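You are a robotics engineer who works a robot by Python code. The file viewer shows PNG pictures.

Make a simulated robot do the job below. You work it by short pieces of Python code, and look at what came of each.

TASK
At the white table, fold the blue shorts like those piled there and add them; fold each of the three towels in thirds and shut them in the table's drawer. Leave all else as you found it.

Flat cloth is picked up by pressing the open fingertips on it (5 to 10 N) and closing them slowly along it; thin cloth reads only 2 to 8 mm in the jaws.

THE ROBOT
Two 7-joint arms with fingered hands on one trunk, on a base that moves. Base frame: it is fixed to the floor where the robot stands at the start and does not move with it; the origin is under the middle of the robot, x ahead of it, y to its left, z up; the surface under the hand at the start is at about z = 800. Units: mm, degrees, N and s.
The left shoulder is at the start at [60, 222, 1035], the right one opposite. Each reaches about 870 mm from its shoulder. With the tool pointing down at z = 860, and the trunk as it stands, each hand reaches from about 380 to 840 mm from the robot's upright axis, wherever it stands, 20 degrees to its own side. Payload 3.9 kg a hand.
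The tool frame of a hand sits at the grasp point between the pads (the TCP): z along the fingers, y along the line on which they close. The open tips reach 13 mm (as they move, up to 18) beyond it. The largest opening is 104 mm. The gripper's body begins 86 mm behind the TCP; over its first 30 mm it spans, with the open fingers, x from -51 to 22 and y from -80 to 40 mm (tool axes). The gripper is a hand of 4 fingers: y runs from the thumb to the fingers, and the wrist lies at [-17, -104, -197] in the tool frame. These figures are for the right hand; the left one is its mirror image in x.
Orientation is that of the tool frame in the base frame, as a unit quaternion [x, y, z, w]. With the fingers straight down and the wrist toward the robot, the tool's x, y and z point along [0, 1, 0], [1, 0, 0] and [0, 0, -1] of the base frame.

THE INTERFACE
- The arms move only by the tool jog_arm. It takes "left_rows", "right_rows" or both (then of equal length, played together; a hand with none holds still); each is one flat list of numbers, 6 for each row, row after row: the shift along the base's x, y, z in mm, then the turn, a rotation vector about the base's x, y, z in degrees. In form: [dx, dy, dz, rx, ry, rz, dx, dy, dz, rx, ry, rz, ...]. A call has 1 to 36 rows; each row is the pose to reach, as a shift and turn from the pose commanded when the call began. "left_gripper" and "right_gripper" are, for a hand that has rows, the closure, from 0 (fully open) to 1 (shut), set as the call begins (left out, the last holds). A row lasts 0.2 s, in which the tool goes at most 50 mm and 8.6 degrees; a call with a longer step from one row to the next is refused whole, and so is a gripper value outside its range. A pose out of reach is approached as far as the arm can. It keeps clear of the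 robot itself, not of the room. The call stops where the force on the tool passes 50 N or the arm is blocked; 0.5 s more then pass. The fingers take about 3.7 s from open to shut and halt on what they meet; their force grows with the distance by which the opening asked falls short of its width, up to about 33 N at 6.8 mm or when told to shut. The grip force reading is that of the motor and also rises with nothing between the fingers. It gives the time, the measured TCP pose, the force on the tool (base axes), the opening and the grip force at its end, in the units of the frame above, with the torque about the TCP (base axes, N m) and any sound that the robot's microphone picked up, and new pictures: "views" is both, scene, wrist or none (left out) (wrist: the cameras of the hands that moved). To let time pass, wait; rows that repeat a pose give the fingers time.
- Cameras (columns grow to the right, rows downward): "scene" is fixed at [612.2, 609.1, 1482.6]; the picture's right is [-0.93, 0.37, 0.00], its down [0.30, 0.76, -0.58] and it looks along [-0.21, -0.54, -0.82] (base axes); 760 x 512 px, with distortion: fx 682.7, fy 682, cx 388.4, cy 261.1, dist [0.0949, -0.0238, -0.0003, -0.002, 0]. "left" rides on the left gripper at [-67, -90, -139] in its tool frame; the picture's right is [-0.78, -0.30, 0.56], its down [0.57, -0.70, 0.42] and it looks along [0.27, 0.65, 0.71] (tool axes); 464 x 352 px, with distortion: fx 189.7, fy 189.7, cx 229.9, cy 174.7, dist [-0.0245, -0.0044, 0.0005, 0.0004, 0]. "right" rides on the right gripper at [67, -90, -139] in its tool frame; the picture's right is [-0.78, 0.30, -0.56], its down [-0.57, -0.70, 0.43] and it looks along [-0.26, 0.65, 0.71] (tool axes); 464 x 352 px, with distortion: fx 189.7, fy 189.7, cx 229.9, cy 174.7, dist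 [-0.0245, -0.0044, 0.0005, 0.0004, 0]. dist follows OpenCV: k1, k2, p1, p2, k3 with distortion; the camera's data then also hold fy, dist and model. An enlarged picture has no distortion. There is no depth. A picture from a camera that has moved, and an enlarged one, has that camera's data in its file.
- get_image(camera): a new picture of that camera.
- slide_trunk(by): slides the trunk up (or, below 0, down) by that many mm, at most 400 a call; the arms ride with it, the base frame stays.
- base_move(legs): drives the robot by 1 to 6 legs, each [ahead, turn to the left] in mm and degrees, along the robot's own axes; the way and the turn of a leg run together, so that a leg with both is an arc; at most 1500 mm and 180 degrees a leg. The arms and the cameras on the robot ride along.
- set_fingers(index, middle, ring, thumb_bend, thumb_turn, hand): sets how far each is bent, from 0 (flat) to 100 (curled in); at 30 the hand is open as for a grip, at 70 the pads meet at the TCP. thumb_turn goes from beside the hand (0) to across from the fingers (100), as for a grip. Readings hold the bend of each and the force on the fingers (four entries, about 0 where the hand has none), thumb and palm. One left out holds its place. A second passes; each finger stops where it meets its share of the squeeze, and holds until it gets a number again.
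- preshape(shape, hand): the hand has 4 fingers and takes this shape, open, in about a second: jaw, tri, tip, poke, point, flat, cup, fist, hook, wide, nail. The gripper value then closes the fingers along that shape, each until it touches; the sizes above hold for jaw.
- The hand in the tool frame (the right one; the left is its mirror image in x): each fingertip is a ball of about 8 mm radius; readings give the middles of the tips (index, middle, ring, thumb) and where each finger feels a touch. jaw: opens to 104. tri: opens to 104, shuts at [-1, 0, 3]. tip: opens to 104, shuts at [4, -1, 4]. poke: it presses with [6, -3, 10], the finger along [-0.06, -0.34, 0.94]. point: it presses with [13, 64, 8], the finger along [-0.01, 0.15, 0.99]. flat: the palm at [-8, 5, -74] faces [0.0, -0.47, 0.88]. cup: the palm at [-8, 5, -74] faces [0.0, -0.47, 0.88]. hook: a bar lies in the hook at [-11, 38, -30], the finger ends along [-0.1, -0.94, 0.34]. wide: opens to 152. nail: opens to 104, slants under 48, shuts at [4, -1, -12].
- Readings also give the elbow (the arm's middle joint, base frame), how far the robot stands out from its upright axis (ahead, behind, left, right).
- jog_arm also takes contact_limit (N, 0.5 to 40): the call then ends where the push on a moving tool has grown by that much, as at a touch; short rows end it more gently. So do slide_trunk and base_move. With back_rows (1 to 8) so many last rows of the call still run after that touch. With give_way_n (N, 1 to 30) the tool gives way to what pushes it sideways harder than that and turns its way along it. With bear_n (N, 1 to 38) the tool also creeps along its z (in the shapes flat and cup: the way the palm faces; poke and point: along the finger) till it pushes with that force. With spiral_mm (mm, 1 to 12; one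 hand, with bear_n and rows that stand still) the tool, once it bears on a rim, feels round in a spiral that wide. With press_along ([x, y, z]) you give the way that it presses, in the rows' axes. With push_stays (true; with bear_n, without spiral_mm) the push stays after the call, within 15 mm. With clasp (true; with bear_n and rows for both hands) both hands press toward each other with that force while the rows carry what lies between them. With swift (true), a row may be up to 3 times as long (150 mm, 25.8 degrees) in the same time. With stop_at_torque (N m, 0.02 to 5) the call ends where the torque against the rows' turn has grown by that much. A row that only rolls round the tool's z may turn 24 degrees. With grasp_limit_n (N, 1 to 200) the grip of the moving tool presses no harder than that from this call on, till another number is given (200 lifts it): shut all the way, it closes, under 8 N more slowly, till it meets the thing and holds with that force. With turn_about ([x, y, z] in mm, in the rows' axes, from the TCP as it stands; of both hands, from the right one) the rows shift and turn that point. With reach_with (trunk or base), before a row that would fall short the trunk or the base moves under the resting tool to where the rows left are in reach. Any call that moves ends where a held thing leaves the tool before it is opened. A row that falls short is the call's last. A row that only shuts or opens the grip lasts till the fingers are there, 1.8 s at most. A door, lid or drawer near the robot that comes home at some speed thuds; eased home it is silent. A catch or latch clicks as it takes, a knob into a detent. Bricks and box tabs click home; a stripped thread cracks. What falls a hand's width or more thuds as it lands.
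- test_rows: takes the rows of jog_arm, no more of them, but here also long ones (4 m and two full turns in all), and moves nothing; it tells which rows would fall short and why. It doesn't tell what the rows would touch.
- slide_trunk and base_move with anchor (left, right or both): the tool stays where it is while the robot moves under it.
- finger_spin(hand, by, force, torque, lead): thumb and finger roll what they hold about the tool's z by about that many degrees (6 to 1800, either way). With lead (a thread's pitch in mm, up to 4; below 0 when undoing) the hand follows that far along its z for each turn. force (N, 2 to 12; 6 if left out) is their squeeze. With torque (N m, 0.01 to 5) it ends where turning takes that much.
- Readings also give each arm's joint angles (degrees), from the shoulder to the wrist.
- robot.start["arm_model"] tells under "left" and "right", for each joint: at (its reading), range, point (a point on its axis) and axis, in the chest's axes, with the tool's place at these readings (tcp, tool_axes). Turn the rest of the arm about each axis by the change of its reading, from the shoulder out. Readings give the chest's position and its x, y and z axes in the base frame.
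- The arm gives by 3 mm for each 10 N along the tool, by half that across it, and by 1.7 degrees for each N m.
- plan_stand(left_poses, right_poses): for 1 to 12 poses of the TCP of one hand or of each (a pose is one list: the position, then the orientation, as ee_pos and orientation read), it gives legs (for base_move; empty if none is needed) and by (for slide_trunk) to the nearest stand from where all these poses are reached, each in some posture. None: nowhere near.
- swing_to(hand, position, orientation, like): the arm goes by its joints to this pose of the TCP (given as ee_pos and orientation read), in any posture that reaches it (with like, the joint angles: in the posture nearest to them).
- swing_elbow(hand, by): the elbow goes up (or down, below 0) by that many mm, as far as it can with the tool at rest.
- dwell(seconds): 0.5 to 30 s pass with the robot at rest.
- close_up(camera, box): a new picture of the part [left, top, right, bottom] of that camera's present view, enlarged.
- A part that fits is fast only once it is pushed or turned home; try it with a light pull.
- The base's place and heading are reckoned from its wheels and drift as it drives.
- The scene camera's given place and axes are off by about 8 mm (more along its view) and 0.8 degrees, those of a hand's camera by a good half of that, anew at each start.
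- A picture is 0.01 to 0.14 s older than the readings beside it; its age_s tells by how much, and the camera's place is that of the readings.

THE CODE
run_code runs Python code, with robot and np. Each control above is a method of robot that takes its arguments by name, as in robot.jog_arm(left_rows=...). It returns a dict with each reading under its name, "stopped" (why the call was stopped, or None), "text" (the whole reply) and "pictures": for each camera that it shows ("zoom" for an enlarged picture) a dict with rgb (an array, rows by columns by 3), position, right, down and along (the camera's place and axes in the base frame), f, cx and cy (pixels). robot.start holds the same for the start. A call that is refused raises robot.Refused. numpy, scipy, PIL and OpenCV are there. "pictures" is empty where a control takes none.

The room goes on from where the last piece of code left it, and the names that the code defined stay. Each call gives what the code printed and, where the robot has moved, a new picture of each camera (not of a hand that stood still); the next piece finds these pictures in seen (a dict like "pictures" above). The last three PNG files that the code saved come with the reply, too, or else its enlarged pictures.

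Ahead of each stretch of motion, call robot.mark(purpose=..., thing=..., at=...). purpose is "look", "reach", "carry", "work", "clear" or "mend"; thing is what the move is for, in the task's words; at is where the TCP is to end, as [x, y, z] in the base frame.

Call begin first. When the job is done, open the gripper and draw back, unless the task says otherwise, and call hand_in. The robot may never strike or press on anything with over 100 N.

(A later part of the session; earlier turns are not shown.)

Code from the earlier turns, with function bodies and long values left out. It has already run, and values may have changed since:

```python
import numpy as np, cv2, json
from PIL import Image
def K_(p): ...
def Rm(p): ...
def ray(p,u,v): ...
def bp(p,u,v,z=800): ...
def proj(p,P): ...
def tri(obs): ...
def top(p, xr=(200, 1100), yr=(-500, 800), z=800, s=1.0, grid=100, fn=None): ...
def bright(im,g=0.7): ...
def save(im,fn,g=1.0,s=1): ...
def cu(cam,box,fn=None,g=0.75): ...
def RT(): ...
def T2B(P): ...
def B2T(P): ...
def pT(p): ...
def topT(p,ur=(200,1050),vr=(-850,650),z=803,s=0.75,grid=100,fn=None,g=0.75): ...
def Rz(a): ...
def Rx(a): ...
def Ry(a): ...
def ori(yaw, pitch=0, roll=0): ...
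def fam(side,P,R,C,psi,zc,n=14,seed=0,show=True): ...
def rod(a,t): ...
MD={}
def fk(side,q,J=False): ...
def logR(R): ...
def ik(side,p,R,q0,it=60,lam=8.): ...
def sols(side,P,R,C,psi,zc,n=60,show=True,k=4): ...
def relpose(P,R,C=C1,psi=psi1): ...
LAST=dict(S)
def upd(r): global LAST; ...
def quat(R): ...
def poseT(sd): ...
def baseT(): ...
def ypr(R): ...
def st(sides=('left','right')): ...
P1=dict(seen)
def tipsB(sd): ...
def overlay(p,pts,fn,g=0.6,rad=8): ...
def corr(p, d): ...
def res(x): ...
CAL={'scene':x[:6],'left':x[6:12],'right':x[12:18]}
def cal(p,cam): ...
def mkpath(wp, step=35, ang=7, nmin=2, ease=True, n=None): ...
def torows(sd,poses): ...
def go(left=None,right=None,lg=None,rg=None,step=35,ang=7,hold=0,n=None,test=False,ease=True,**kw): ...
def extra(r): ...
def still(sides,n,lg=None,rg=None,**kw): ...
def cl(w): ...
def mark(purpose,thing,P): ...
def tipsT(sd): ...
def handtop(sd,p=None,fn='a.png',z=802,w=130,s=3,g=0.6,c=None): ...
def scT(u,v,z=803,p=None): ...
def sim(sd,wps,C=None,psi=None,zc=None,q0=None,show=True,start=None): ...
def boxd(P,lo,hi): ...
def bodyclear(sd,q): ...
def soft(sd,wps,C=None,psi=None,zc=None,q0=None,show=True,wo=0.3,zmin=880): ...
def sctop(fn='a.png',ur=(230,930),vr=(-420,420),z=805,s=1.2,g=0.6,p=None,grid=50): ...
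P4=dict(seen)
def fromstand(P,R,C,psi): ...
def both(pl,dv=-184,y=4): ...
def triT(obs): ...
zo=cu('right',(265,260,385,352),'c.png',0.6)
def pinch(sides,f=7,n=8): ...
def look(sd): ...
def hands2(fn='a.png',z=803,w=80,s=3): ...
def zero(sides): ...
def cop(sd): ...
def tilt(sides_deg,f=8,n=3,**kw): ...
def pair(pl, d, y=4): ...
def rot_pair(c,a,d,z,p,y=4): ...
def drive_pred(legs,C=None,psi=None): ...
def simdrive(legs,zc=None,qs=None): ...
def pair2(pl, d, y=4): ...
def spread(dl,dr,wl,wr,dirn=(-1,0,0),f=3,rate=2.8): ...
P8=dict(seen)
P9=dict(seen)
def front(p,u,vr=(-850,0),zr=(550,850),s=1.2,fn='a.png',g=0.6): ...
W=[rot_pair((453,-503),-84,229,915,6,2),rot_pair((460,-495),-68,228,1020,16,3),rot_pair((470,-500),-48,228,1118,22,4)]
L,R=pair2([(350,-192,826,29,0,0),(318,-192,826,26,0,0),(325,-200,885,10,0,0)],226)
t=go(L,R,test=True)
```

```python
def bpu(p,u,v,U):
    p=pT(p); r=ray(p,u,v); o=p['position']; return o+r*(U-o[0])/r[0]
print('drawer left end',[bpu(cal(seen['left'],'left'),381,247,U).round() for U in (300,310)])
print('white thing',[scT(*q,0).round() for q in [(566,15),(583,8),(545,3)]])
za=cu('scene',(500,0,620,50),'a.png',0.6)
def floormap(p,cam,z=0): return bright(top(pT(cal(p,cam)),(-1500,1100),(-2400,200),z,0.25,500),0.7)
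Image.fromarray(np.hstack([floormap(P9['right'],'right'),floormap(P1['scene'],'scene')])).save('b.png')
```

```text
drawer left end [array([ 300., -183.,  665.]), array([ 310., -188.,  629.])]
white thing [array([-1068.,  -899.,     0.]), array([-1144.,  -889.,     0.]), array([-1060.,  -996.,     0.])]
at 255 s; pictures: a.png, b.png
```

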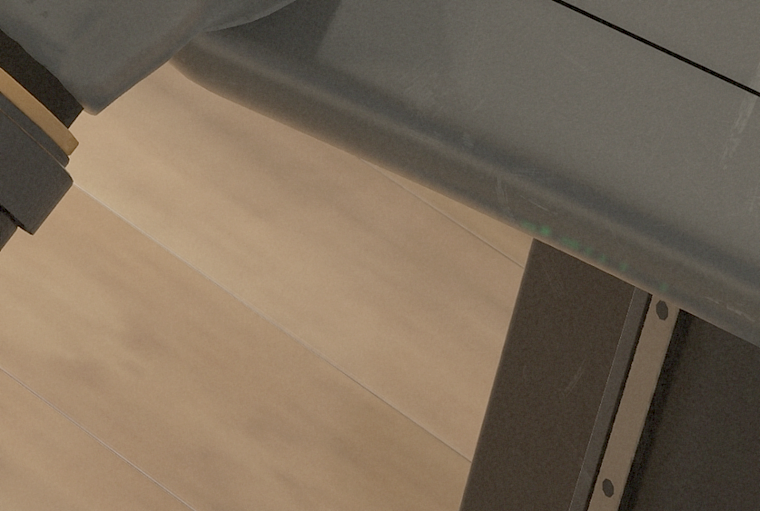

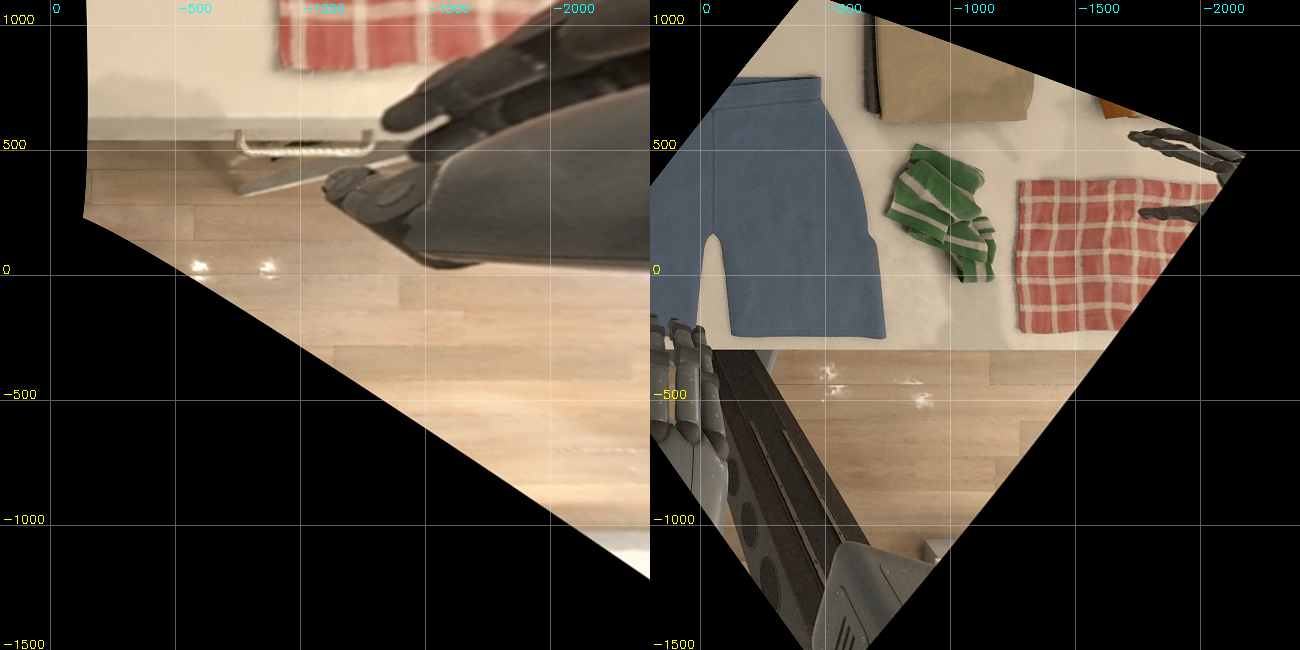

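```python
def robmap(p,cam,C,psi,z):
    p=pT(cal(p,cam)); q=dict(p); Q=Rz(-psi); q['position']=Q@(p['position']-[C[0],C[1],0])
    for k in ('right','down','along'): q[k]=Q@p[k]
    return bright(top(q,(-350,450),(-400,400),z,0.5,100),0.55)
rows=[]
for z in (150,250):
    rows.append(np.hstack([robmap(P9['scene'],'scene',(-121,-42),-36.8,z),robmap(P8['scene'],'scene',(-124,-38),13.5,z),robmap(P4['left'],'left',(17,-45),28.4,z)]))
Image.fromarray(np.vstack(rows)).save('a.png')
```

```text
at 255 s; pictures: a.png
```

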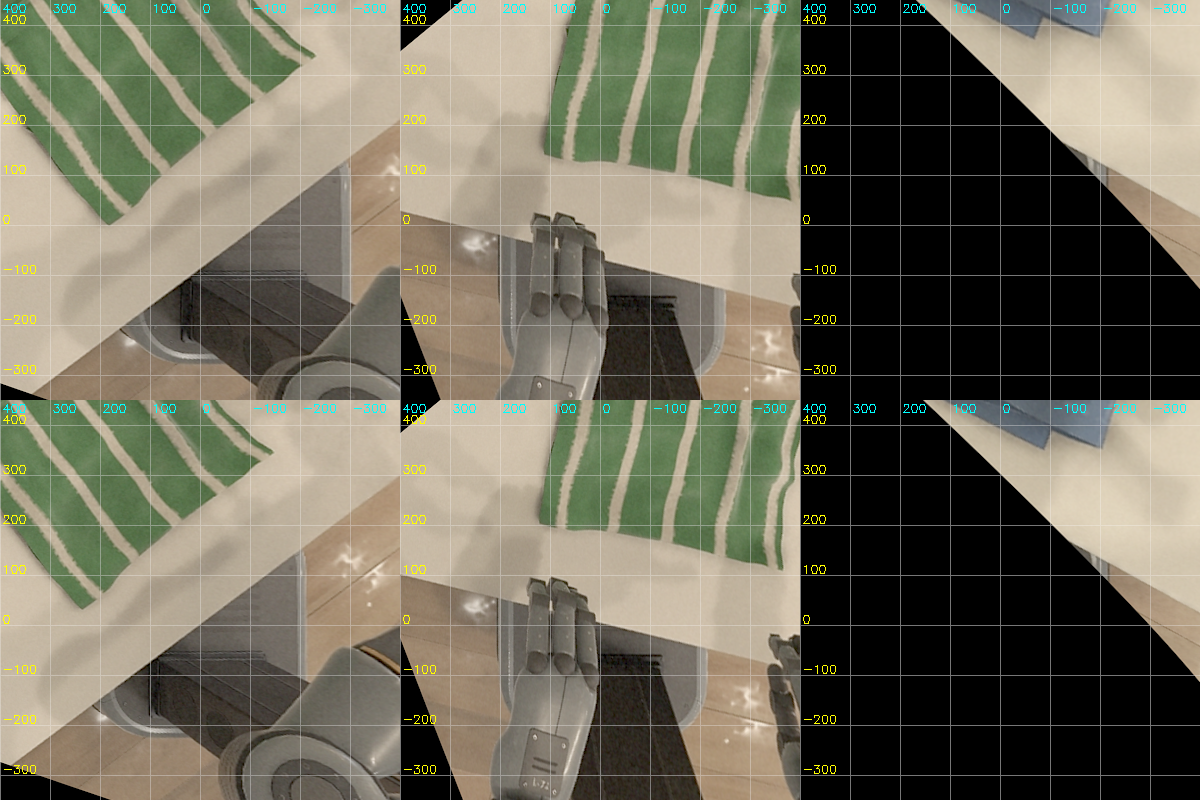

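```python
legs=[[50,-64],[300,0],[50,73]]
print(drive_pred(legs))
mark('reach','orange towel',(725,-535,830))
r=upd(robot.base_move(legs=legs)); extra(r); st()
```

```text
(array([  59., -458.]), np.float64(-5.1))
t 262.9 stopped None base [  50. -457.] -5.1 chest z 1278.6
  left [ 444.  -381.7  883.9] ypr [ 5. 10.  0.] F [ 0.  -0.2 -0.2] w 20.2 gf 0.0 ff [0.1, 0.1, 0.1, 0.0, 0.0, 0.0] elb [ 154.  -69. 1044.] q [ -4.  42. -62. 129. -32. -81.  81.]
  right [ 479.1 -604.1  885.1] ypr [13. 10.  0.] F [-0.2 -0.  -0.2] w 19.2 gf 0.1 ff [0.0, 0.0, 0.0, 0.1, 0.0, 0.0] elb [  67. -851. 1044.] q [ -9.  40. -43. 128.  -8. -54.  42.]
at 263 s; pictures: scene, right, left
```

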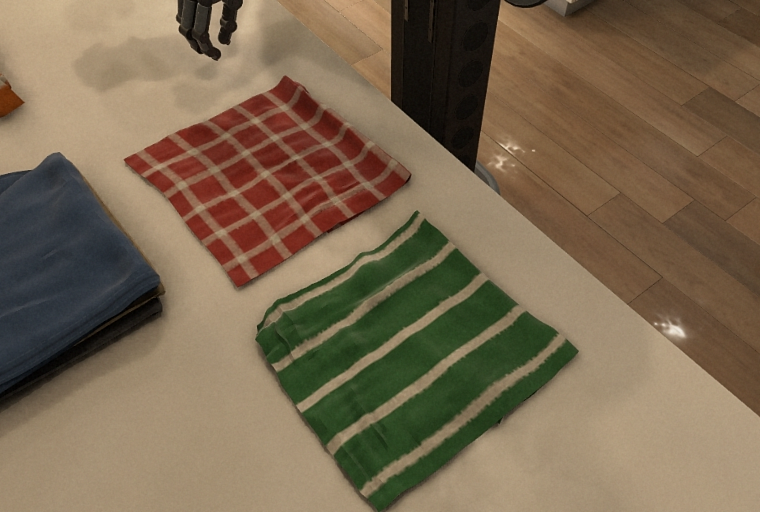

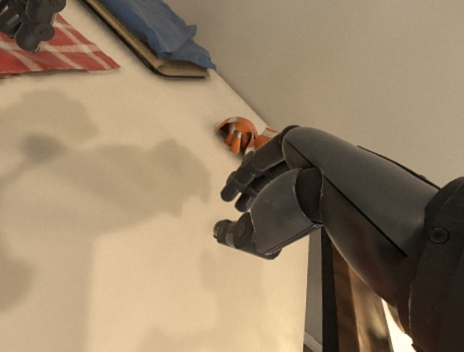

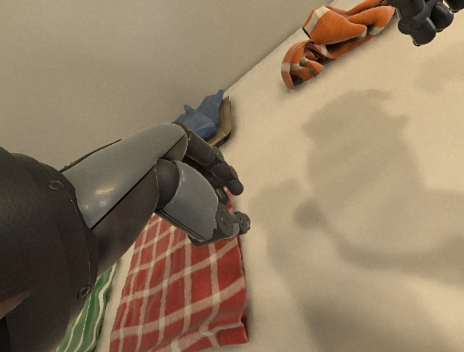

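```python
P10=dict(seen)
za=cu('left',(270,0,400,100),'a.png',0.6); zb=cu('right',(205,105,285,165),'b.png',0.6); zc=cu('scene',(0,50,90,130),'c.png',0.6)
```

```text
at 263 s; pictures: a.png, b.png, c.png
```

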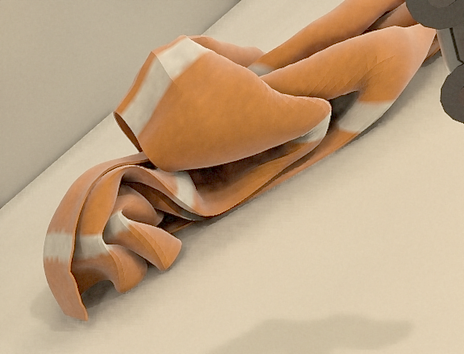

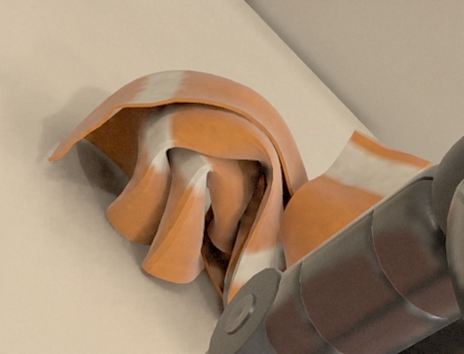

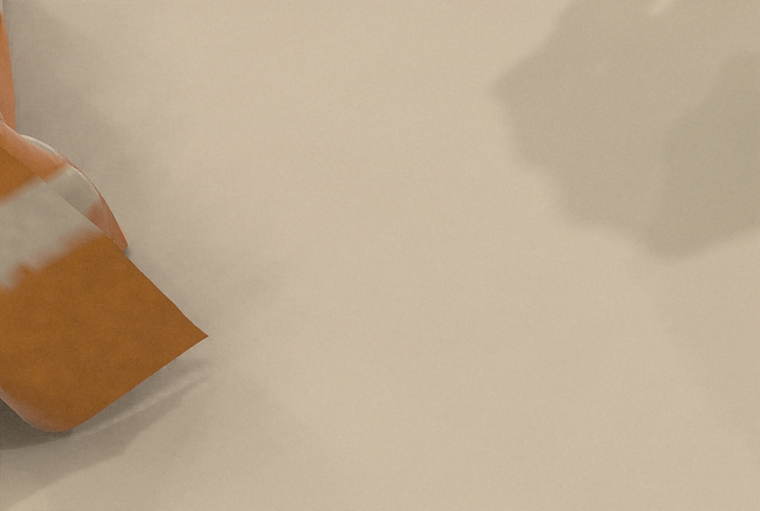

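```python
print('corner',triT([('left',za,88,319),('right',zb,50,160)]),triT([('left',za,88,319),('right',zb,50,160),('scene',zc,207,336)]))
print('pleat1',triT([('left',za,121,292),('right',zb,140,243)]),'pleat2',triT([('left',za,163,270),('right',zb,188,282)]))
print('stripe at edge',triT([('left',za,73,236),('right',zb,165,100)]),triT([('left',za,72,262),('right',zb,132,104)]))
print('loop',triT([('left',za,115,113),('right',zb,355,131)]))
print('fold',[B2T(bp(cal(zc,'scene'),68,432,z)).round() for z in (803,815)])
print('red corner by right cam',B2T(bp(cal(P10['right'],'right'),119,67,803)),'by scene',scT(124,160))
topT(cal(zo,'right'),ur=(660,900),vr=(-820,-470),z=815,s=2.5,grid=50,fn='a.png')
```

```text
corner (array([ 684., -513.,  812.]), array([0.3, 0.3])) (array([ 699., -514.,  805.]), array([1.7, 4.1, 4.4]))
pleat1 (array([ 761., -552.,  769.]), array([1.1, 1.1])) pleat2 (array([ 755., -579.,  772.]), array([2.7, 2.7]))
stripe at edge (array([ 701., -528.,  850.]), array([0.4, 0.4])) (array([ 697., -521.,  841.]), array([0.7, 0.7]))
loop (array([ 744., -582.,  873.]), array([0.4, 0.4]))
fold [array([ 738., -512.,  803.]), array([ 738., -496.,  815.])]
red corner by right cam [ 629.9 -323.9  803. ] by scene [ 640.7 -333.7  803. ]
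at 263 s; pictures: a.png
```

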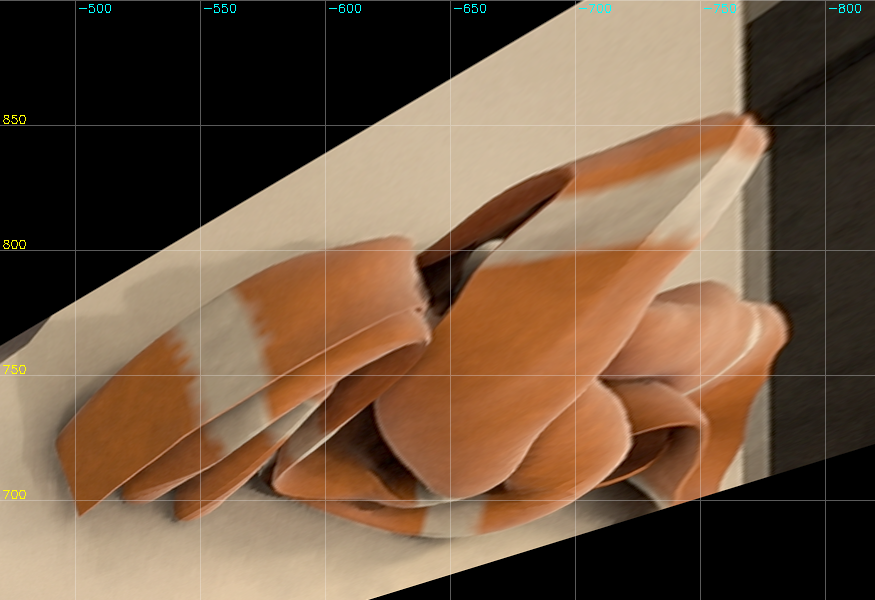

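```python
L=[((620,-460,900),ori(-4,6)),((712,-503,868),ori(-8,0))]
t=go(L,test=True)
if 'every row' in t['text']:
    go(L,lg=cl(60),step=32,ang=6,views='both'); st(('left',)); zero(('left',))
    zd=cu('left',(215,120,375,290),'a.png',0.6); ze=cu('right',(180,70,280,170),'b.png',0.6)
```

```text
10 rows: every row is in reach
left fingertips at the last pose, as now bent (base frame): [[842.0, -289.0, 864.0], [839.0, -271.0, 864.0], [836.0, -251.0, 867.0], [806.0, -286.0, 865.0]]
  > left joints allow a turn about the tool's z of: [90.0, -60.0]
t 265.6 stopped None base [  50. -457.] -5.2 chest z 1278.3
  left [ 712.3 -503.6  868.3] ypr [-8.  0. -0.] F [-0.2 -0.1 -0.2] w 57.3 gf 0.1 ff [0.0, 0.1, 0.0, 0.0, 0.1, 0.0] elb [ 360. -230. 1076.] q [ 41.  16. -52.  73.  11. -63.  56.]
at 266 s; pictures: scene, left, a.png, b.png
```

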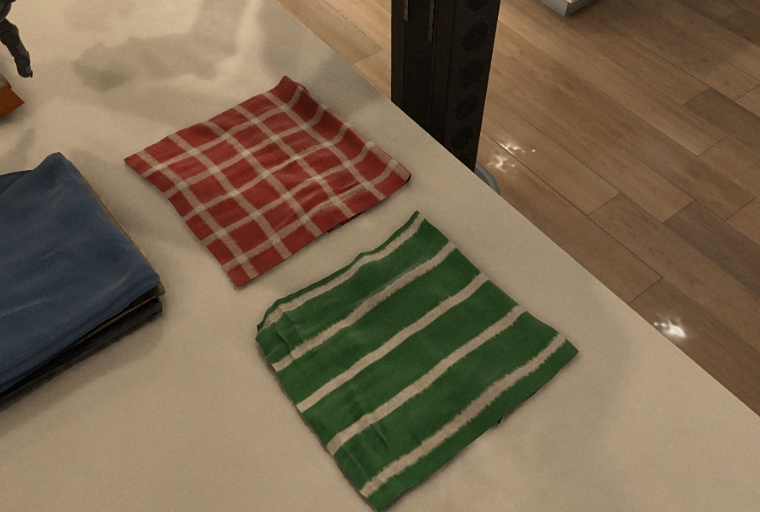

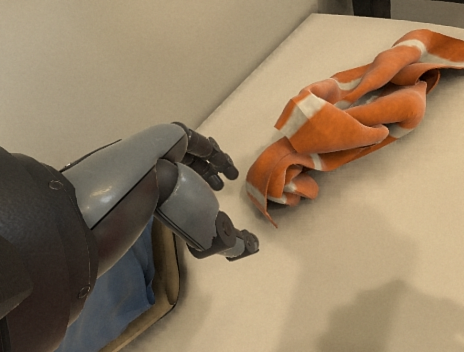

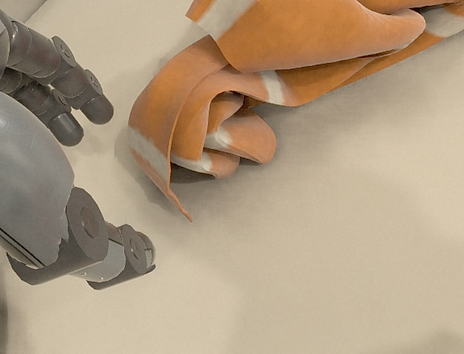

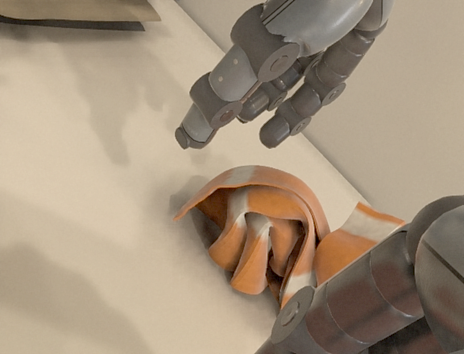

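```python
print('corner',triT([('left',zd,191,221),('right',ze,175,218)]),triT([('left',zd,191,221),('left',za,88,319)]))
print('stripe lo',triT([('left',zd,168,184),('right',ze,214,186)]),'stripe hi',triT([('left',zd,167,158),('right',ze,243,183)]))
print('pleat1',triT([('left',zd,228,176),('right',ze,222,263)]),'pleat2',triT([('left',zd,268,162),('right',ze,252,294)]))
print('far side of stripe',triT([('left',zd,129,126),('right',ze,252,166)]))
print(tipsT('left'))
z=cu('scene',(0,0,100,130)); overlay(cal(z,'scene'),tipsB('left'),'a.png',0.5)
```

```text
corner (array([ 698., -512.,  805.]), array([1.1, 1.1])) (array([ 697., -514.,  805.]), array([1.1, 1.1]))
stripe lo (array([ 710., -517.,  831.]), array([2.2, 2.2])) stripe hi (array([ 714., -527.,  843.]), array([1.4, 1.4]))
pleat1 (array([ 706., -546.,  800.]), array([2.1, 2.1])) pleat2 (array([ 697., -569.,  805.]), array([4.8, 4.8]))
far side of stripe (array([ 748., -521.,  840.]), array([1.2, 1.2]))
[[ 747.3 -518.7  864.7]
 [ 751.3 -497.9  864.5]
 [ 754.4 -477.   867.2]
 [ 674.9 -498.9  865.9]]
at 266 s; pictures: a.png
```

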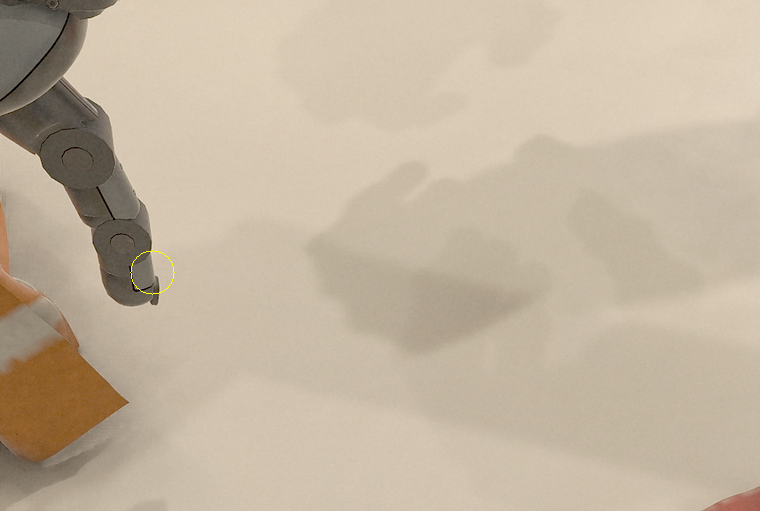

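```python
go([((726,-514,845),ori(-6)),((726,-516,818),ori(-6))],lg=cl(68),step=12,contact_limit=5)
still(('left',),3,bear_n=4); st(('left',))
mark('work','orange towel',(760,-560,1250))
still(('left',),11,lg=1,bear_n=4); st(('left',)); print(LAST['left_fingertips'])
zd=cu('left',(200,130,340,270),'a.png',0.6)
go([((725,-512,845),ori(-6)),((715,-495,905),ori(-8,5))],step=12,views='both'); st(('left',))
ze=cu('right',(160,40,300,170),'b.png',0.6)
```

```text
> left joints allow a turn about the tool's z of: [60.0, -40.0]
  > left joints allow a turn about the tool's z of: [60.0, -40.0]
t 269.8 stopped None base [  50. -457.] -5.2 chest z 1278.3
  left [ 725.7 -514.8  813.9] ypr [-6.  0.  0.] F [ 0.1 -0.1  1. ] w 65.9 gf 0.1 ff [0.0, 1.0, 0.0, 0.0, 0.1, 0.0] elb [ 362. -269. 1078.] q [ 43.   9. -54.  56.   8. -54.  60.]
  > left joints allow a turn about the tool's z of: [60.0, -40.0]
t 275.4 stopped None base [  50. -457.] -5.2 chest z 1278.3
  left [ 725.4 -514.9  813.8] ypr [-6.  0.  0.] F [-0.5  0.   3.7] w 0.0 gf 33.1 ff [0.0, 0.1, 0.0, 0.1, 0.1, 0.0] elb [ 362. -269. 1078.] q [ 43.   8. -54.  56.   8. -54.  60.]
[[-6.8, 1.7, 4.7], [11.7, -0.1, 4.1], [29.2, 0.0, 0.0], [4.4, -6.2, 2.1]]
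  > left joints allow a turn about the tool's z of: [100.0, -80.0]
t 278.0 stopped None base [  50. -457.] -5.2 chest z 1278.6
  left [ 715.5 -495.1  902.9] ypr [-8.  5.  0.] F [ 0.2 -0.4 -0.3] w 0.0 gf 33.6 ff [0.1, 0.1, 0.0, 0.0, 0.0, 0.0] elb [ 354. -215. 1072.] q [ 38.  18. -50.  80.   7. -66.  56.]
at 278 s; pictures: scene, left, a.png, b.png
```

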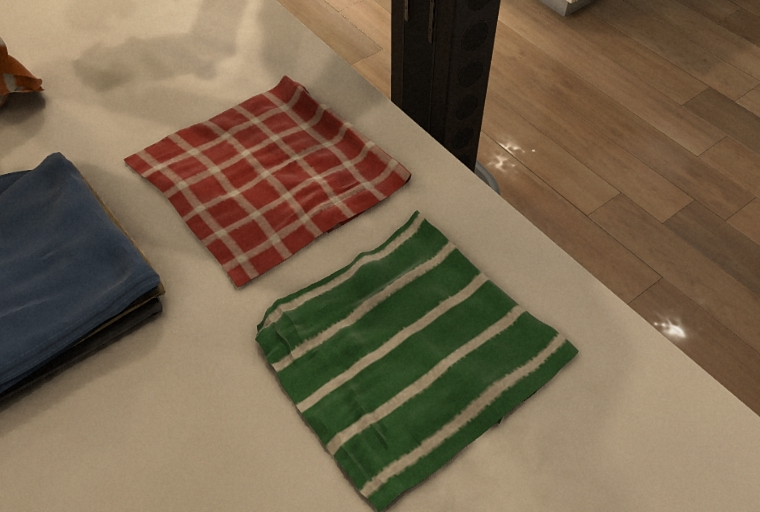

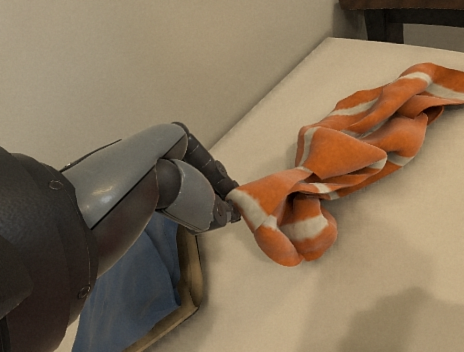

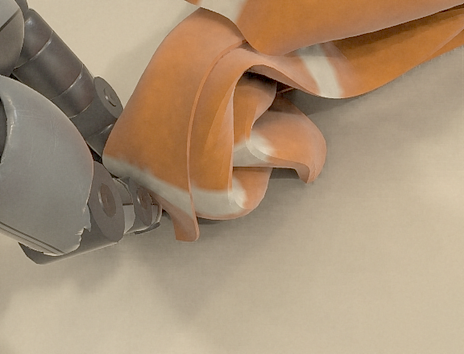

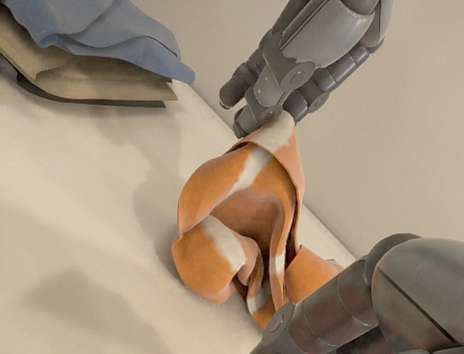

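```python
L=[((680,-510,1050),ori(-14,16)),((640,-540,1200),ori(-22,26)),((620,-560,1310),ori(-26,32))]
t=go(L,test=True); sim('left',L)
if 'every row' in t['text']:
    go(L,step=32,hold=2,views='both'); st(('left',))
    ze=cu('right',(60,0,340,260),'b.png',0.6)
```

```text
14 rows: every row is in reach
left fingertips at the last pose, as now bent (base frame): [[754.0, -372.0, 1307.0], [757.0, -355.0, 1306.0], [756.0, -336.0, 1310.0], [749.0, -360.0, 1305.0]]
left [ 680. -510. 1050.] [-14.  16.   0.] [ 39.  24. -46. 104.   5. -76.  53.] err 0 0 elb [ 356. -186. 1083.] wr(rob) [482.  44. -68.]
left [ 640. -540. 1200.] [-22.  26.   0.] [ 47.  24. -41. 118.   9. -84.  48.] err 0 0 elb [ 387. -198. 1117.] wr(rob) [427.  38.  52.]
left [ 620. -560. 1310.] [-26.  32.   0.] [ 58.  21. -35. 119.  15. -89.  46.] err 0 0 elb [ 420. -227. 1164.] wr(rob) [403.  33. 143.]
  > left joints allow a turn about the tool's z of: [230.0, -50.0]
t 281.6 stopped None base [  50. -457.] -5.2 chest z 1278.3
  left [ 619.2 -559.8 1310.4] ypr [-27.  32.  -0.] F [-0.  -0.1 -0.4] w 0.0 gf 33.1 ff [0.0, 0.0, 0.0, 0.1, 0.0, 0.0] elb [ 423. -224. 1164.] q [ 58.  22. -35. 120.  15. -89.  46.]
at 282 s; pictures: scene, left, b.png
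```

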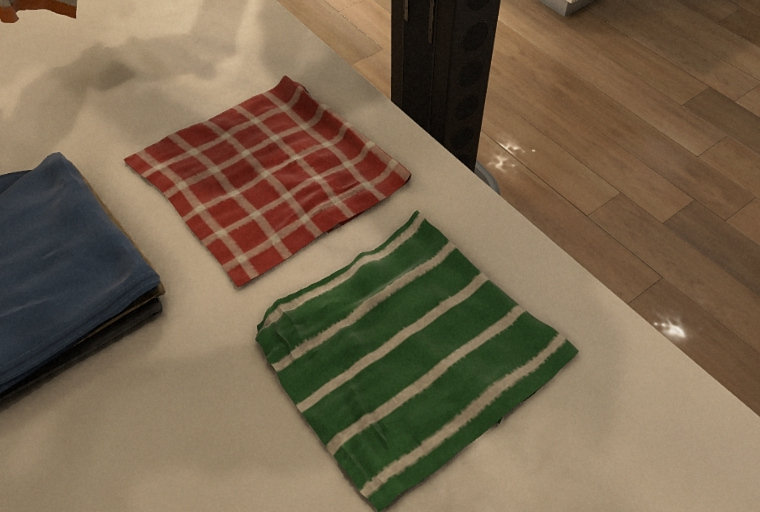

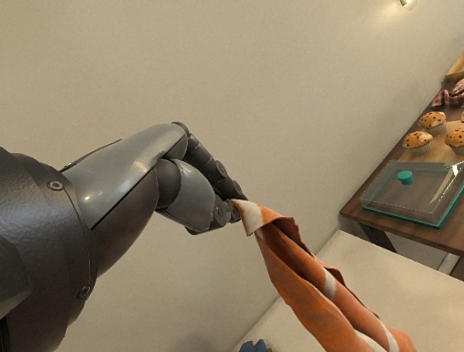

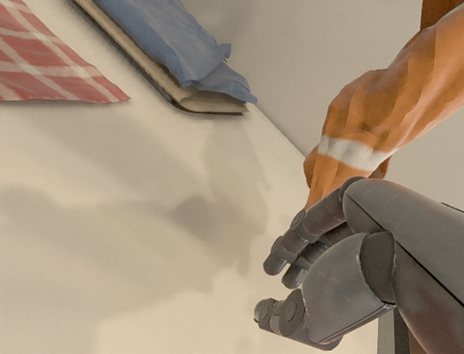

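```python
pr=look('right'); save(pr['rgb'],'a.png',0.7,1.6)
zb=cu('scene',(0,0,130,70),'b.png',0.6); zc=cu('left',(215,175,430,352),'c.png',0.6)
```

```text
at 284 s; pictures: a.png, b.png, c.png
```

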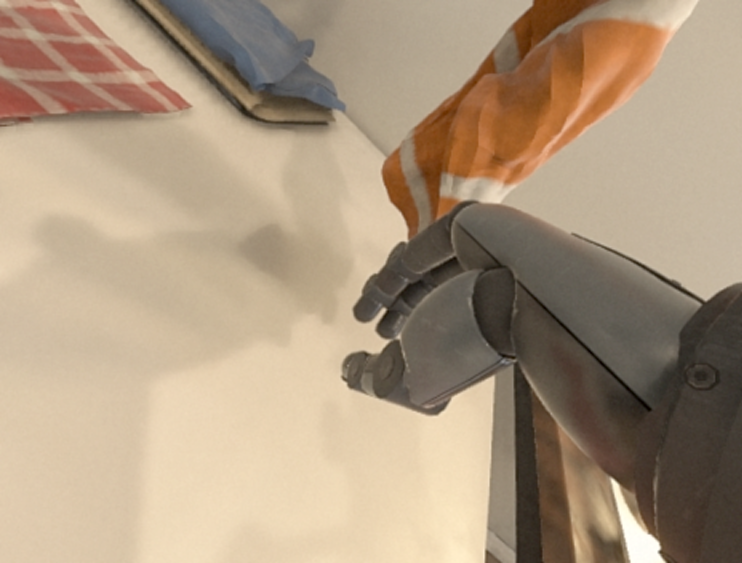

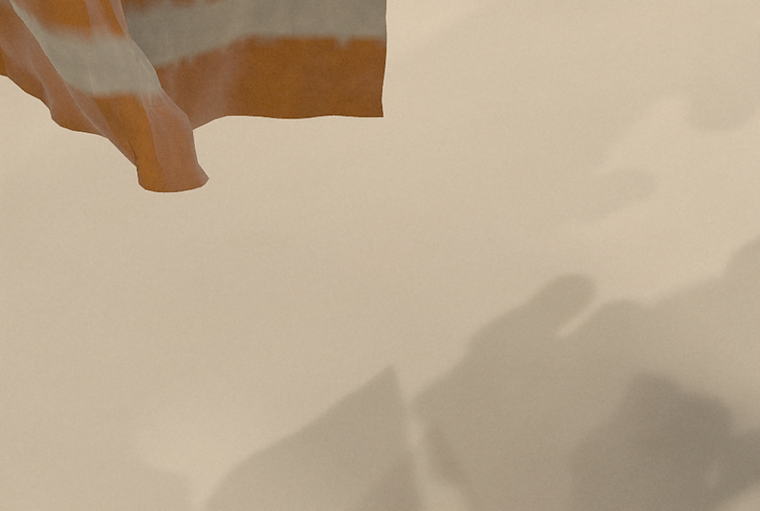

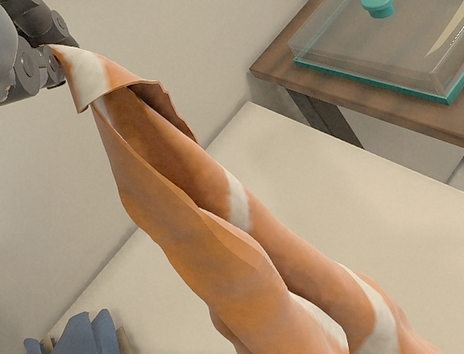

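```python
q=pT(cal(zb,'scene'))
for uv in ((383,116),(175,190),(0,75)):
    r=ray(q,*uv); print(uv,[(q['position']+r*(z-q['position'][2])/r[2]).round() for z in (840,865,890)])
qq=pT(cal(pr,'right')); r=ray(qq,383/1.6,168/1.6); print([(qq['position']+r*(z-qq['position'][2])/r[2]).round() for z in (840,865,890)])
print('pleat tip',triT([('scene',zb,175,190),('right',pr,383/1.6,172/1.6)]))
L=[((500,-590,1300),ori(-70,32)),((380,-600,1285),ori(-100,30)),((385,-600,1245),ori(-100,28)),((560,-590,1090),ori(-75,28)),((720,-575,940),ori(-45,32)),((850,-560,838),ori(-25,38))]
sim('left',L); print(); sim('left',L[3:],zc=1130)
R=[((400,-740,910),ori(20,5)),((300,-830,920),ori(25,0))]
sim('right',R)
```

```text
(383, 116) [array([ 579., -630.,  840.]), array([ 586., -590.,  865.]), array([ 593., -550.,  890.])]
(175, 190) [array([ 633., -633.,  840.]), array([ 638., -593.,  865.]), array([ 644., -553.,  890.])]
(0, 75) [array([ 651., -708.,  840.]), array([ 655., -665.,  865.]), array([ 660., -622.,  890.])]
[array([ 814., -500.,  840.]), array([ 745., -510.,  865.]), array([ 676., -520.,  890.])]
pleat tip (array([ 645., -529.,  901.]), array([3.3, 3.3]))
left [ 500. -590. 1300.] [-70.  32.   0.] [ 49.  23. -23. 132.  54. -77.  18.] err 0 0 elb [ 396. -201. 1129.] wr(rob) [393.  89. 133.]
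left [ 380. -600. 1285.] [-100.   30.    0.] [ 47.  19. -21. 137.  81. -80.   3.] err 0 0 elb [ 390. -215. 1116.] wr(rob) [374.  74. 125.]
left [ 385. -600. 1245.] [-100.   28.    0.] [ 43.  20. -25. 137.  78. -79.  -1.] err 0 0 elb [ 375. -203. 1099.] wr(rob) [378.  70.  91.]
left [ 560. -590. 1090.] [-75.  28.   0.] [ 29.  22. -31. 119.  55. -60. -12.] err 0 0 elb [ 318. -176. 1053.] wr(rob) [472.  92. -64.]
left [ 720. -575.  940.] [-45.  32.   0.] [ 26.   6. -30.  82.  24. -31.  -7.] err 0 0 elb [ 293. -253. 1028.] wr(rob) [ 540.   79. -227.]
left [ 850. -560.  838.] [-25.  38.   0.] [ 54.  -3. -25.  25.  97.   5. -70.] err 23 1 elb [ 382. -332. 1125.] wr(rob) [ 605.   54. -333.]

left [ 560. -590. 1090.] [-75.  28.   0.] [ 48.  26. -25. 120.  64. -70.   3.] err 0 0 elb [ 392. -182.  980.] wr(rob) [472.  92.  84.]
left [ 720. -575.  940.] [-45.  32.   0.] [ 37.  17. -33.  96.  25. -46.  12.] err 0 0 elb [ 349. -216.  922.] wr(rob) [540.  79. -79.]
left [ 850. -560.  838.] [-25.  38.   0.] [ 45.  -7. -14.  47. -17. -15.  27.] err 0 0 elb [ 352. -331.  941.] wr(rob) [ 620.   54. -201.]
right [ 400. -740.  910.] [20.  5.  0.] [-34.  73. -16. 140.  18. -33.  36.] err 0 0 elb [  -5. -947. 1203.] wr(rob) [ 271. -317. -182.]
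right [ 300. -830.  920.] [25. -0.  0.] [-60.  55.  21. 141.  71. -44. -25.] err 12 3 elb [-114. -881. 1212.] wr(rob) [ 211. -433. -171.]
at 284 s; pictures: none, as the robot has not moved
```

```python
mark('reach','orange towel',(605,-475,915))
L=[((615,-490,1315),ori(-24,32))]
Rg=ori(62,0,-48); print(Rg.round(2))
R=[((490,-520,925),ori(38,4,-22)),((535,-440,960),Rg)]
L=[((617,-525,1313),ori(-25,32))]+L
sim('right',R); t=go(L,R,test=True)
if 'every row' in t['text']:
    go(L,R,rg=cl(52),step=22,ang=6,hold=3,views='both'); st()
    zb=cu('scene',(0,0,200,110)); overlay(cal(zb,'scene'),tipsB('right'),'b.png',0.6)
```

```text
[[-0.6  0.5  0.7]
 [ 0.3  0.9 -0.3]
 [-0.7  0.  -0.7]]
right [ 490. -520.  925.] [ 38.   4. -22.] [ 13.  33. -60. 126.  -9. -73.  24.] err 0 0 elb [ 171. -827. 1034.] wr(rob) [ 318.  -61. -172.]
right [ 535. -440.  960.] [ 62.  -0. -48.] [ 30.  27. -73. 115. -17. -70.   9.] err 0 0 elb [ 253. -791. 1051.] wr(rob) [ 316.   16. -174.]
11 rows: every row is in reach
left fingertips at the last pose, as now bent (base frame): [[730.0, -306.0, 1311.0], [734.0, -289.0, 1311.0], [732.0, -270.0, 1314.0], [725.0, -294.0, 1310.0]]
right fingertips at the last pose, as now bent (base frame): [[637.0, -256.0, 951.0], [650.0, -259.0, 966.0], [661.0, -261.0, 982.0], [635.0, -292.0, 958.0]]
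  > left joints allow a turn about the tool's z of: [230.0, -40.0]
  > right joints allow a turn about the tool's z of: [100.0, -200.0]
t 287.4 stopped None base [  50. -457.] -5.2 chest z 1278.6
  left [ 616.1 -489.9 1314. ] ypr [-24.  32.   0.] F [-0.1 -0.2 -0.3] w 0.0 gf 32.7 ff [0.1, 0.0, 0.0, 0.0, 0.0, 0.0] elb [ 410. -183. 1152.] q [ 53.  28. -28. 128.  19. -92.  43.]
  right [ 535.2 -440.   960.1] ypr [ 62.   0. -48.] F [-0.5 -0.1  0.1] w 50.9 gf 0.0 ff [0.1, 0.0, 0.0, 0.0, 0.0, 0.1] elb [ 255. -791. 1049.] q [ 29.  27. -73. 116. -18. -70.   8.]
at 287 s; pictures: scene, right, left, b.png
```

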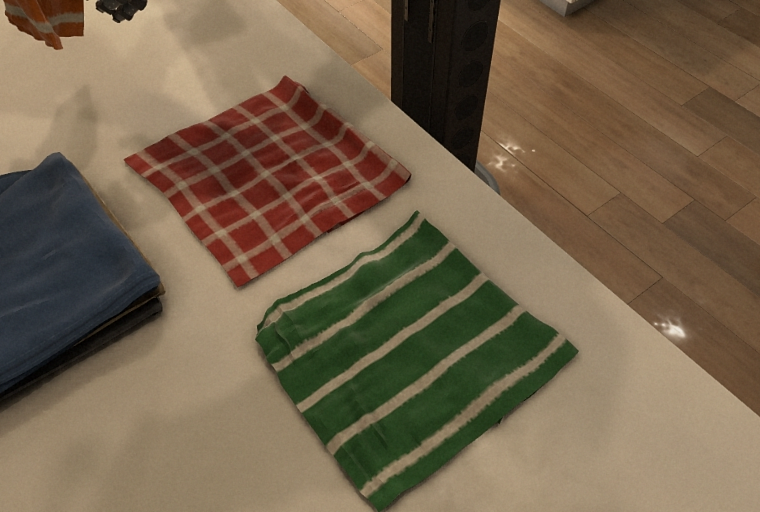

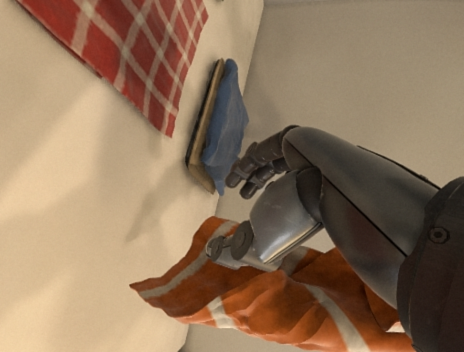

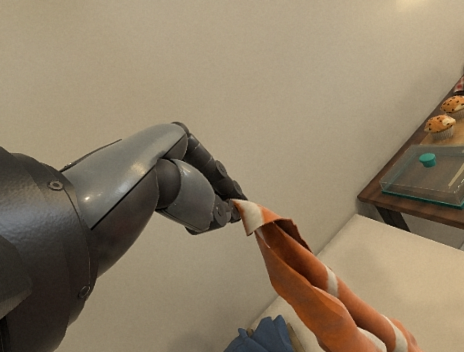

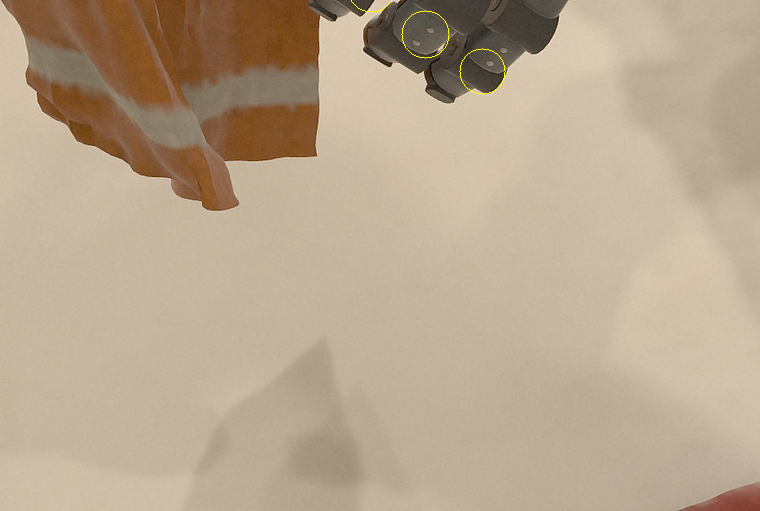

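```python
DR=np.zeros(3)
def cal(p,cam):
    q=corr(p,CAL[cam])
    if cam=='scene': q['position']=q['position']-T2B(DR)
    return q
def setdrift(p,obs):
    global DR
    DR=np.zeros(3); d=[]
    for P,u,v in obs: d.append(B2T(bp(cal(p,'scene'),u,v,P[2])-P))
    print('drift',np.round(d,1)); DR=np.mean(d,0)
tb=tipsB('right'); setdrift(zb,[(tb[0],447,76),(tb[1],387,42)])
zr_=cu('right',(110,190,290,340),'a.png',0.6)
print('corner',triT([('scene',zb,317,156),('right',seen['right'],130,285)]))
print('stripe',triT([('scene',zb,319,85),('right',seen['right'],141,294)]))
print('pleat tip',triT([('scene',zb,225,208),('right',seen['right'],212,217)]))
print(B2T(cal(zr_,'right')['position']))
```

```text
drift [[10.4 -4.9  0. ]
 [11.7 -3.8  0. ]]
corner (array([ 572., -542.,  851.]), array([0.4, 0.4]))
stripe (array([ 561., -542.,  877.]), array([1.5, 1.5]))
pleat tip (array([ 625., -446.,  911.]), array([0.1, 0.1]))
[ 362.7 -450.7 1003.6]
at 289 s; pictures: a.png
```

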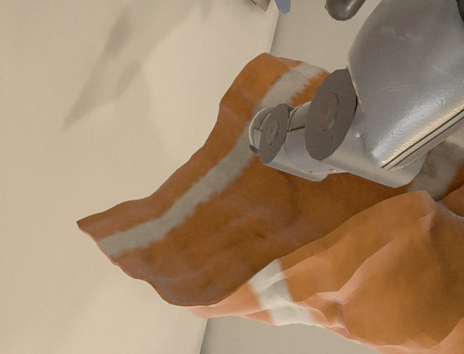

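```python
def curve_match(c1,p1,uv,c2,p2,poly):
    poly=np.array(poly,float); best=None
    for a,b in zip(poly[:-1],poly[1:]):
        for t in np.linspace(0,1,25):
            q=a+(b-a)*t; X,e=tri([(cal(p1,c1),*uv),(cal(p2,c2),*q)])
            if best is None or e[0]<best[1]: best=(B2T(X).round(),round(e[0],1),q.round())
    return best
short=[(78,223),(110,208),(150,197),(180,172),(205,142),(220,105),(240,75),(262,54)]
long_=[(78,223),(100,250),(125,275),(145,282),(165,302),(200,307),(235,292)]
for uv in ((317,156),(275,158),(230,161)): print(uv,curve_match('scene',zb,uv,'right',zr_,short))
for uv in ((318,100),(319,50),(319,5)): print(uv,curve_match('scene',zb,uv,'right',zr_,long_))
stripe=[(105,246),(150,232),(200,195),(240,160)]
for uv in ((315,85),(270,86),(220,94),(188,100)): print('s',uv,curve_match('scene',zb,uv,'right',zr_,stripe))
```

```text
(317, 156) (array([ 572., -542.,  853.]), 1.1, array([ 78., 223.]))
(275, 158) (array([ 587., -537.,  861.]), 0.0, array([113., 207.]))
(230, 161) (array([ 609., -496.,  893.]), 0.0, array([206., 139.]))
(318, 100) (array([ 563., -544.,  872.]), 0.1, array([ 94., 242.]))
(319, 50) (array([ 556., -545.,  889.]), 0.1, array([114., 264.]))
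(319, 5) (array([ 550., -544.,  906.]), 0.1, array([139., 280.]))
s (315, 85) (array([ 562., -543.,  878.]), 0.1, array([105., 246.]))
s (270, 86) (array([ 578., -541.,  886.]), 0.1, array([141., 235.]))
s (220, 94) (array([ 599., -523.,  902.]), 0.0, array([198., 197.]))
s (188, 100) (array([ 613., -503.,  916.]), 0.6, array([240., 160.]))
at 289 s; pictures: none, as the robot has not moved
```

```python
st(['left','right'])
```

```text
t 287.4 stopped None base [  50. -457.] -5.2 chest z 1278.6
  left [ 616.1 -489.9 1314. ] ypr [-24.  32.   0.] F [-0.1 -0.2 -0.3] w 0.0 gf 32.7 ff [0.1, 0.0, 0.0, 0.0, 0.0, 0.0] elb [ 410. -183. 1152.] q [ 53.  28. -28. 128.  19. -92.  43.]
  right [ 535.2 -440.   960.1] ypr [ 62.   0. -48.] F [-0.5 -0.1  0.1] w 50.9 gf 0.0 ff [0.1, 0.0, 0.0, 0.0, 0.0, 0.1] elb [ 255. -791. 1049.] q [ 29.  27. -73. 116. -18. -70.   8.]
at 289 s; pictures: none, as the robot has not moved
```

```python
ps_=look('scene'); pl_=look('left'); pr_=look('right')
save(ps_['rgb'],'a.png',0.7,1.5); save(pl_['rgb'],'b.png',0.7,2); save(pr_['rgb'],'c.png',0.7,2)
```

```text
at 289 s; pictures: a.png, b.png, c.png
```

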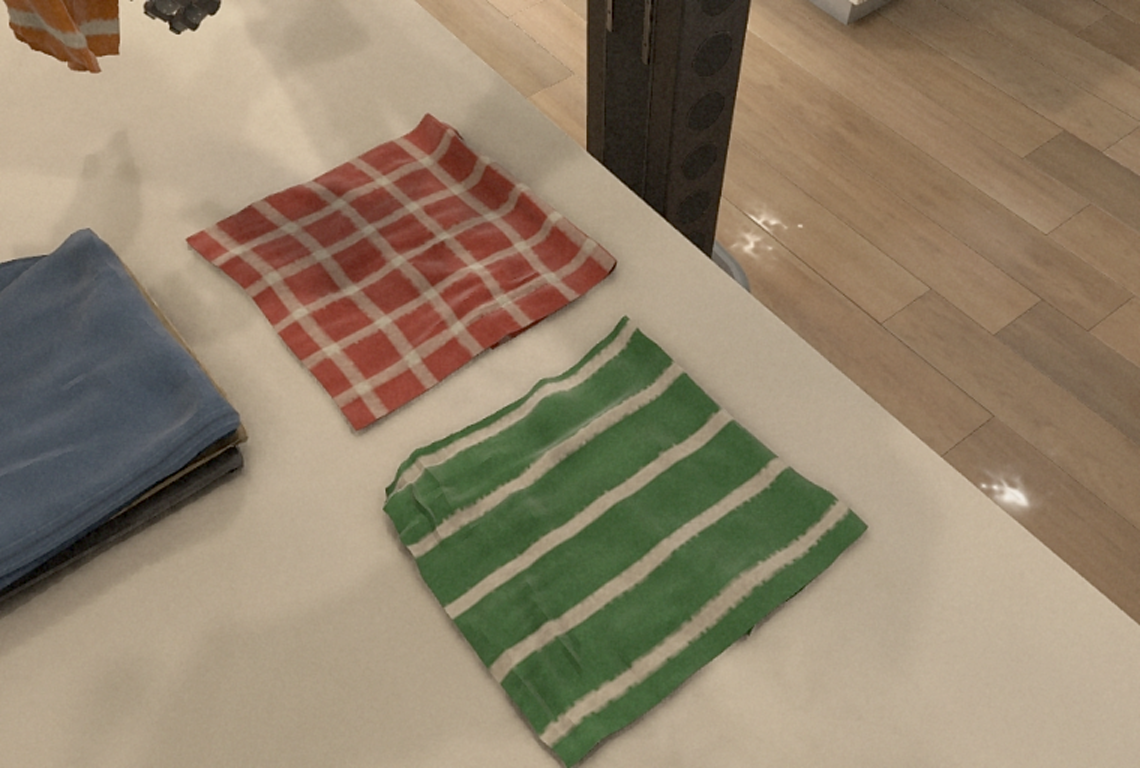

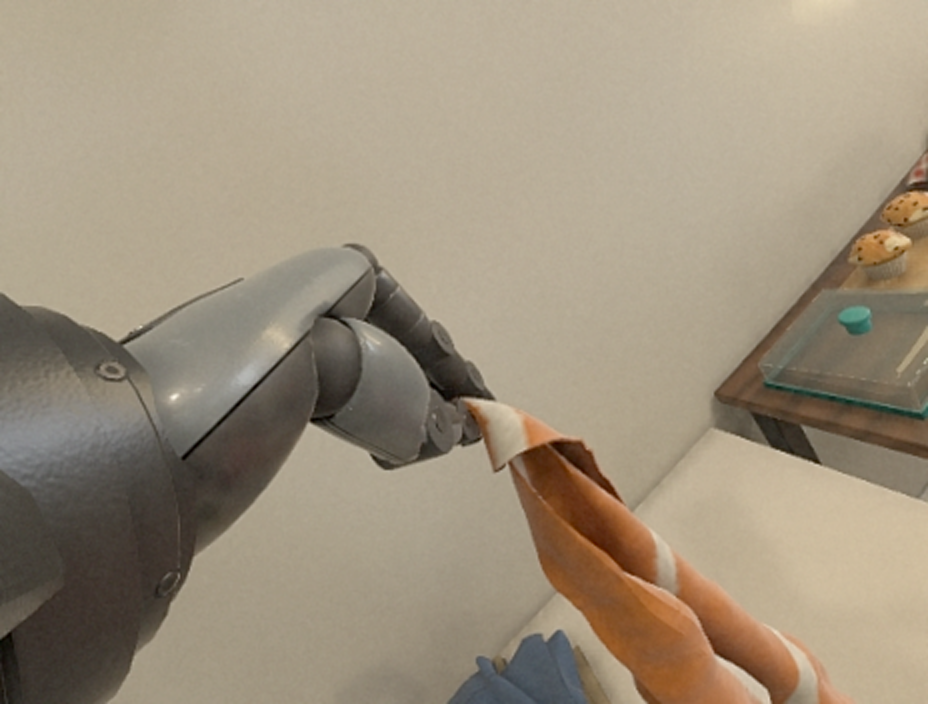

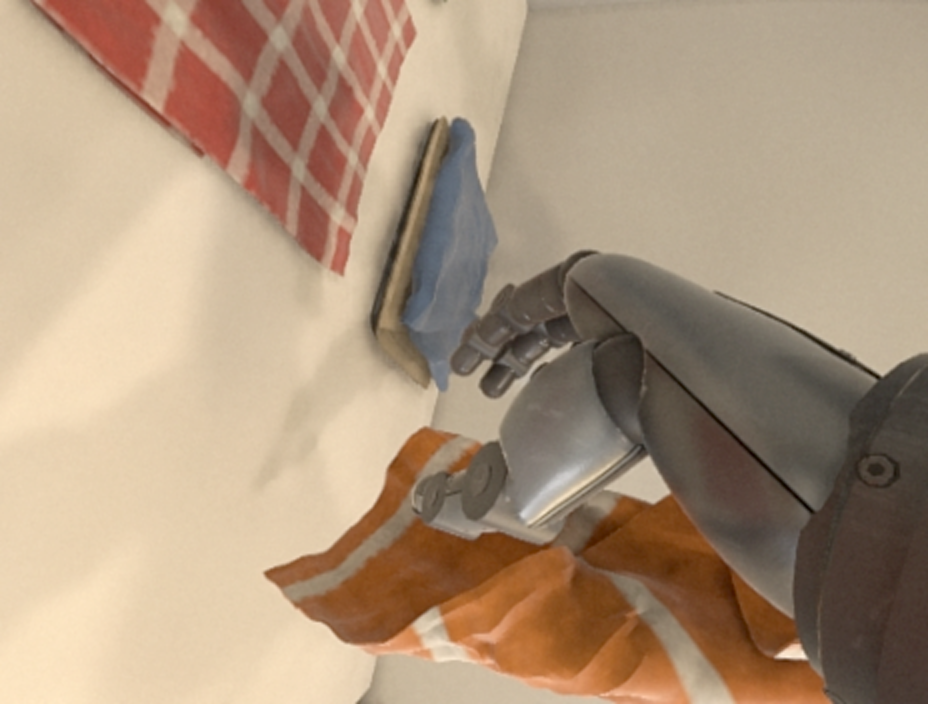

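```python
a=cu('left',(210,180,440,352),'a.png',0.7)
b=cu('right',(240,200,464,352),'b.png',0.6)
c=cu('right',(120,190,340,352),'c.png',0.6)
for sd in ('left','right'):
    p=pT(cal(look(sd),sd)); print(sd,p['position'].round(),np.round(p['along'],2))
q=np.array(LAST['right_joint angles']); print(fk('right',q)[2].round()); print(MD['right'][3])
```

```text
left [ 451. -484. 1386.] [ 1.  -0.1 -0.3]
right [ 363. -451. 1004.] [ 0.9  0.2 -0.3]
[[  70. -154.    0.]
 [  80. -222.    3.]
 [ 121. -259.  -65.]
 [ 228. -316. -230.]
 [ 254. -208. -244.]
 [ 312.   15. -175.]
 [ 355.   32. -204.]]
[[ -66.  170.]
 [ -23.  147.]
 [-147.  147.]
 [   2.  144.]
 [-164.  164.]
 [-115.  115.]
 [-172.  172.]]
at 289 s; pictures: a.png, b.png, c.png
```

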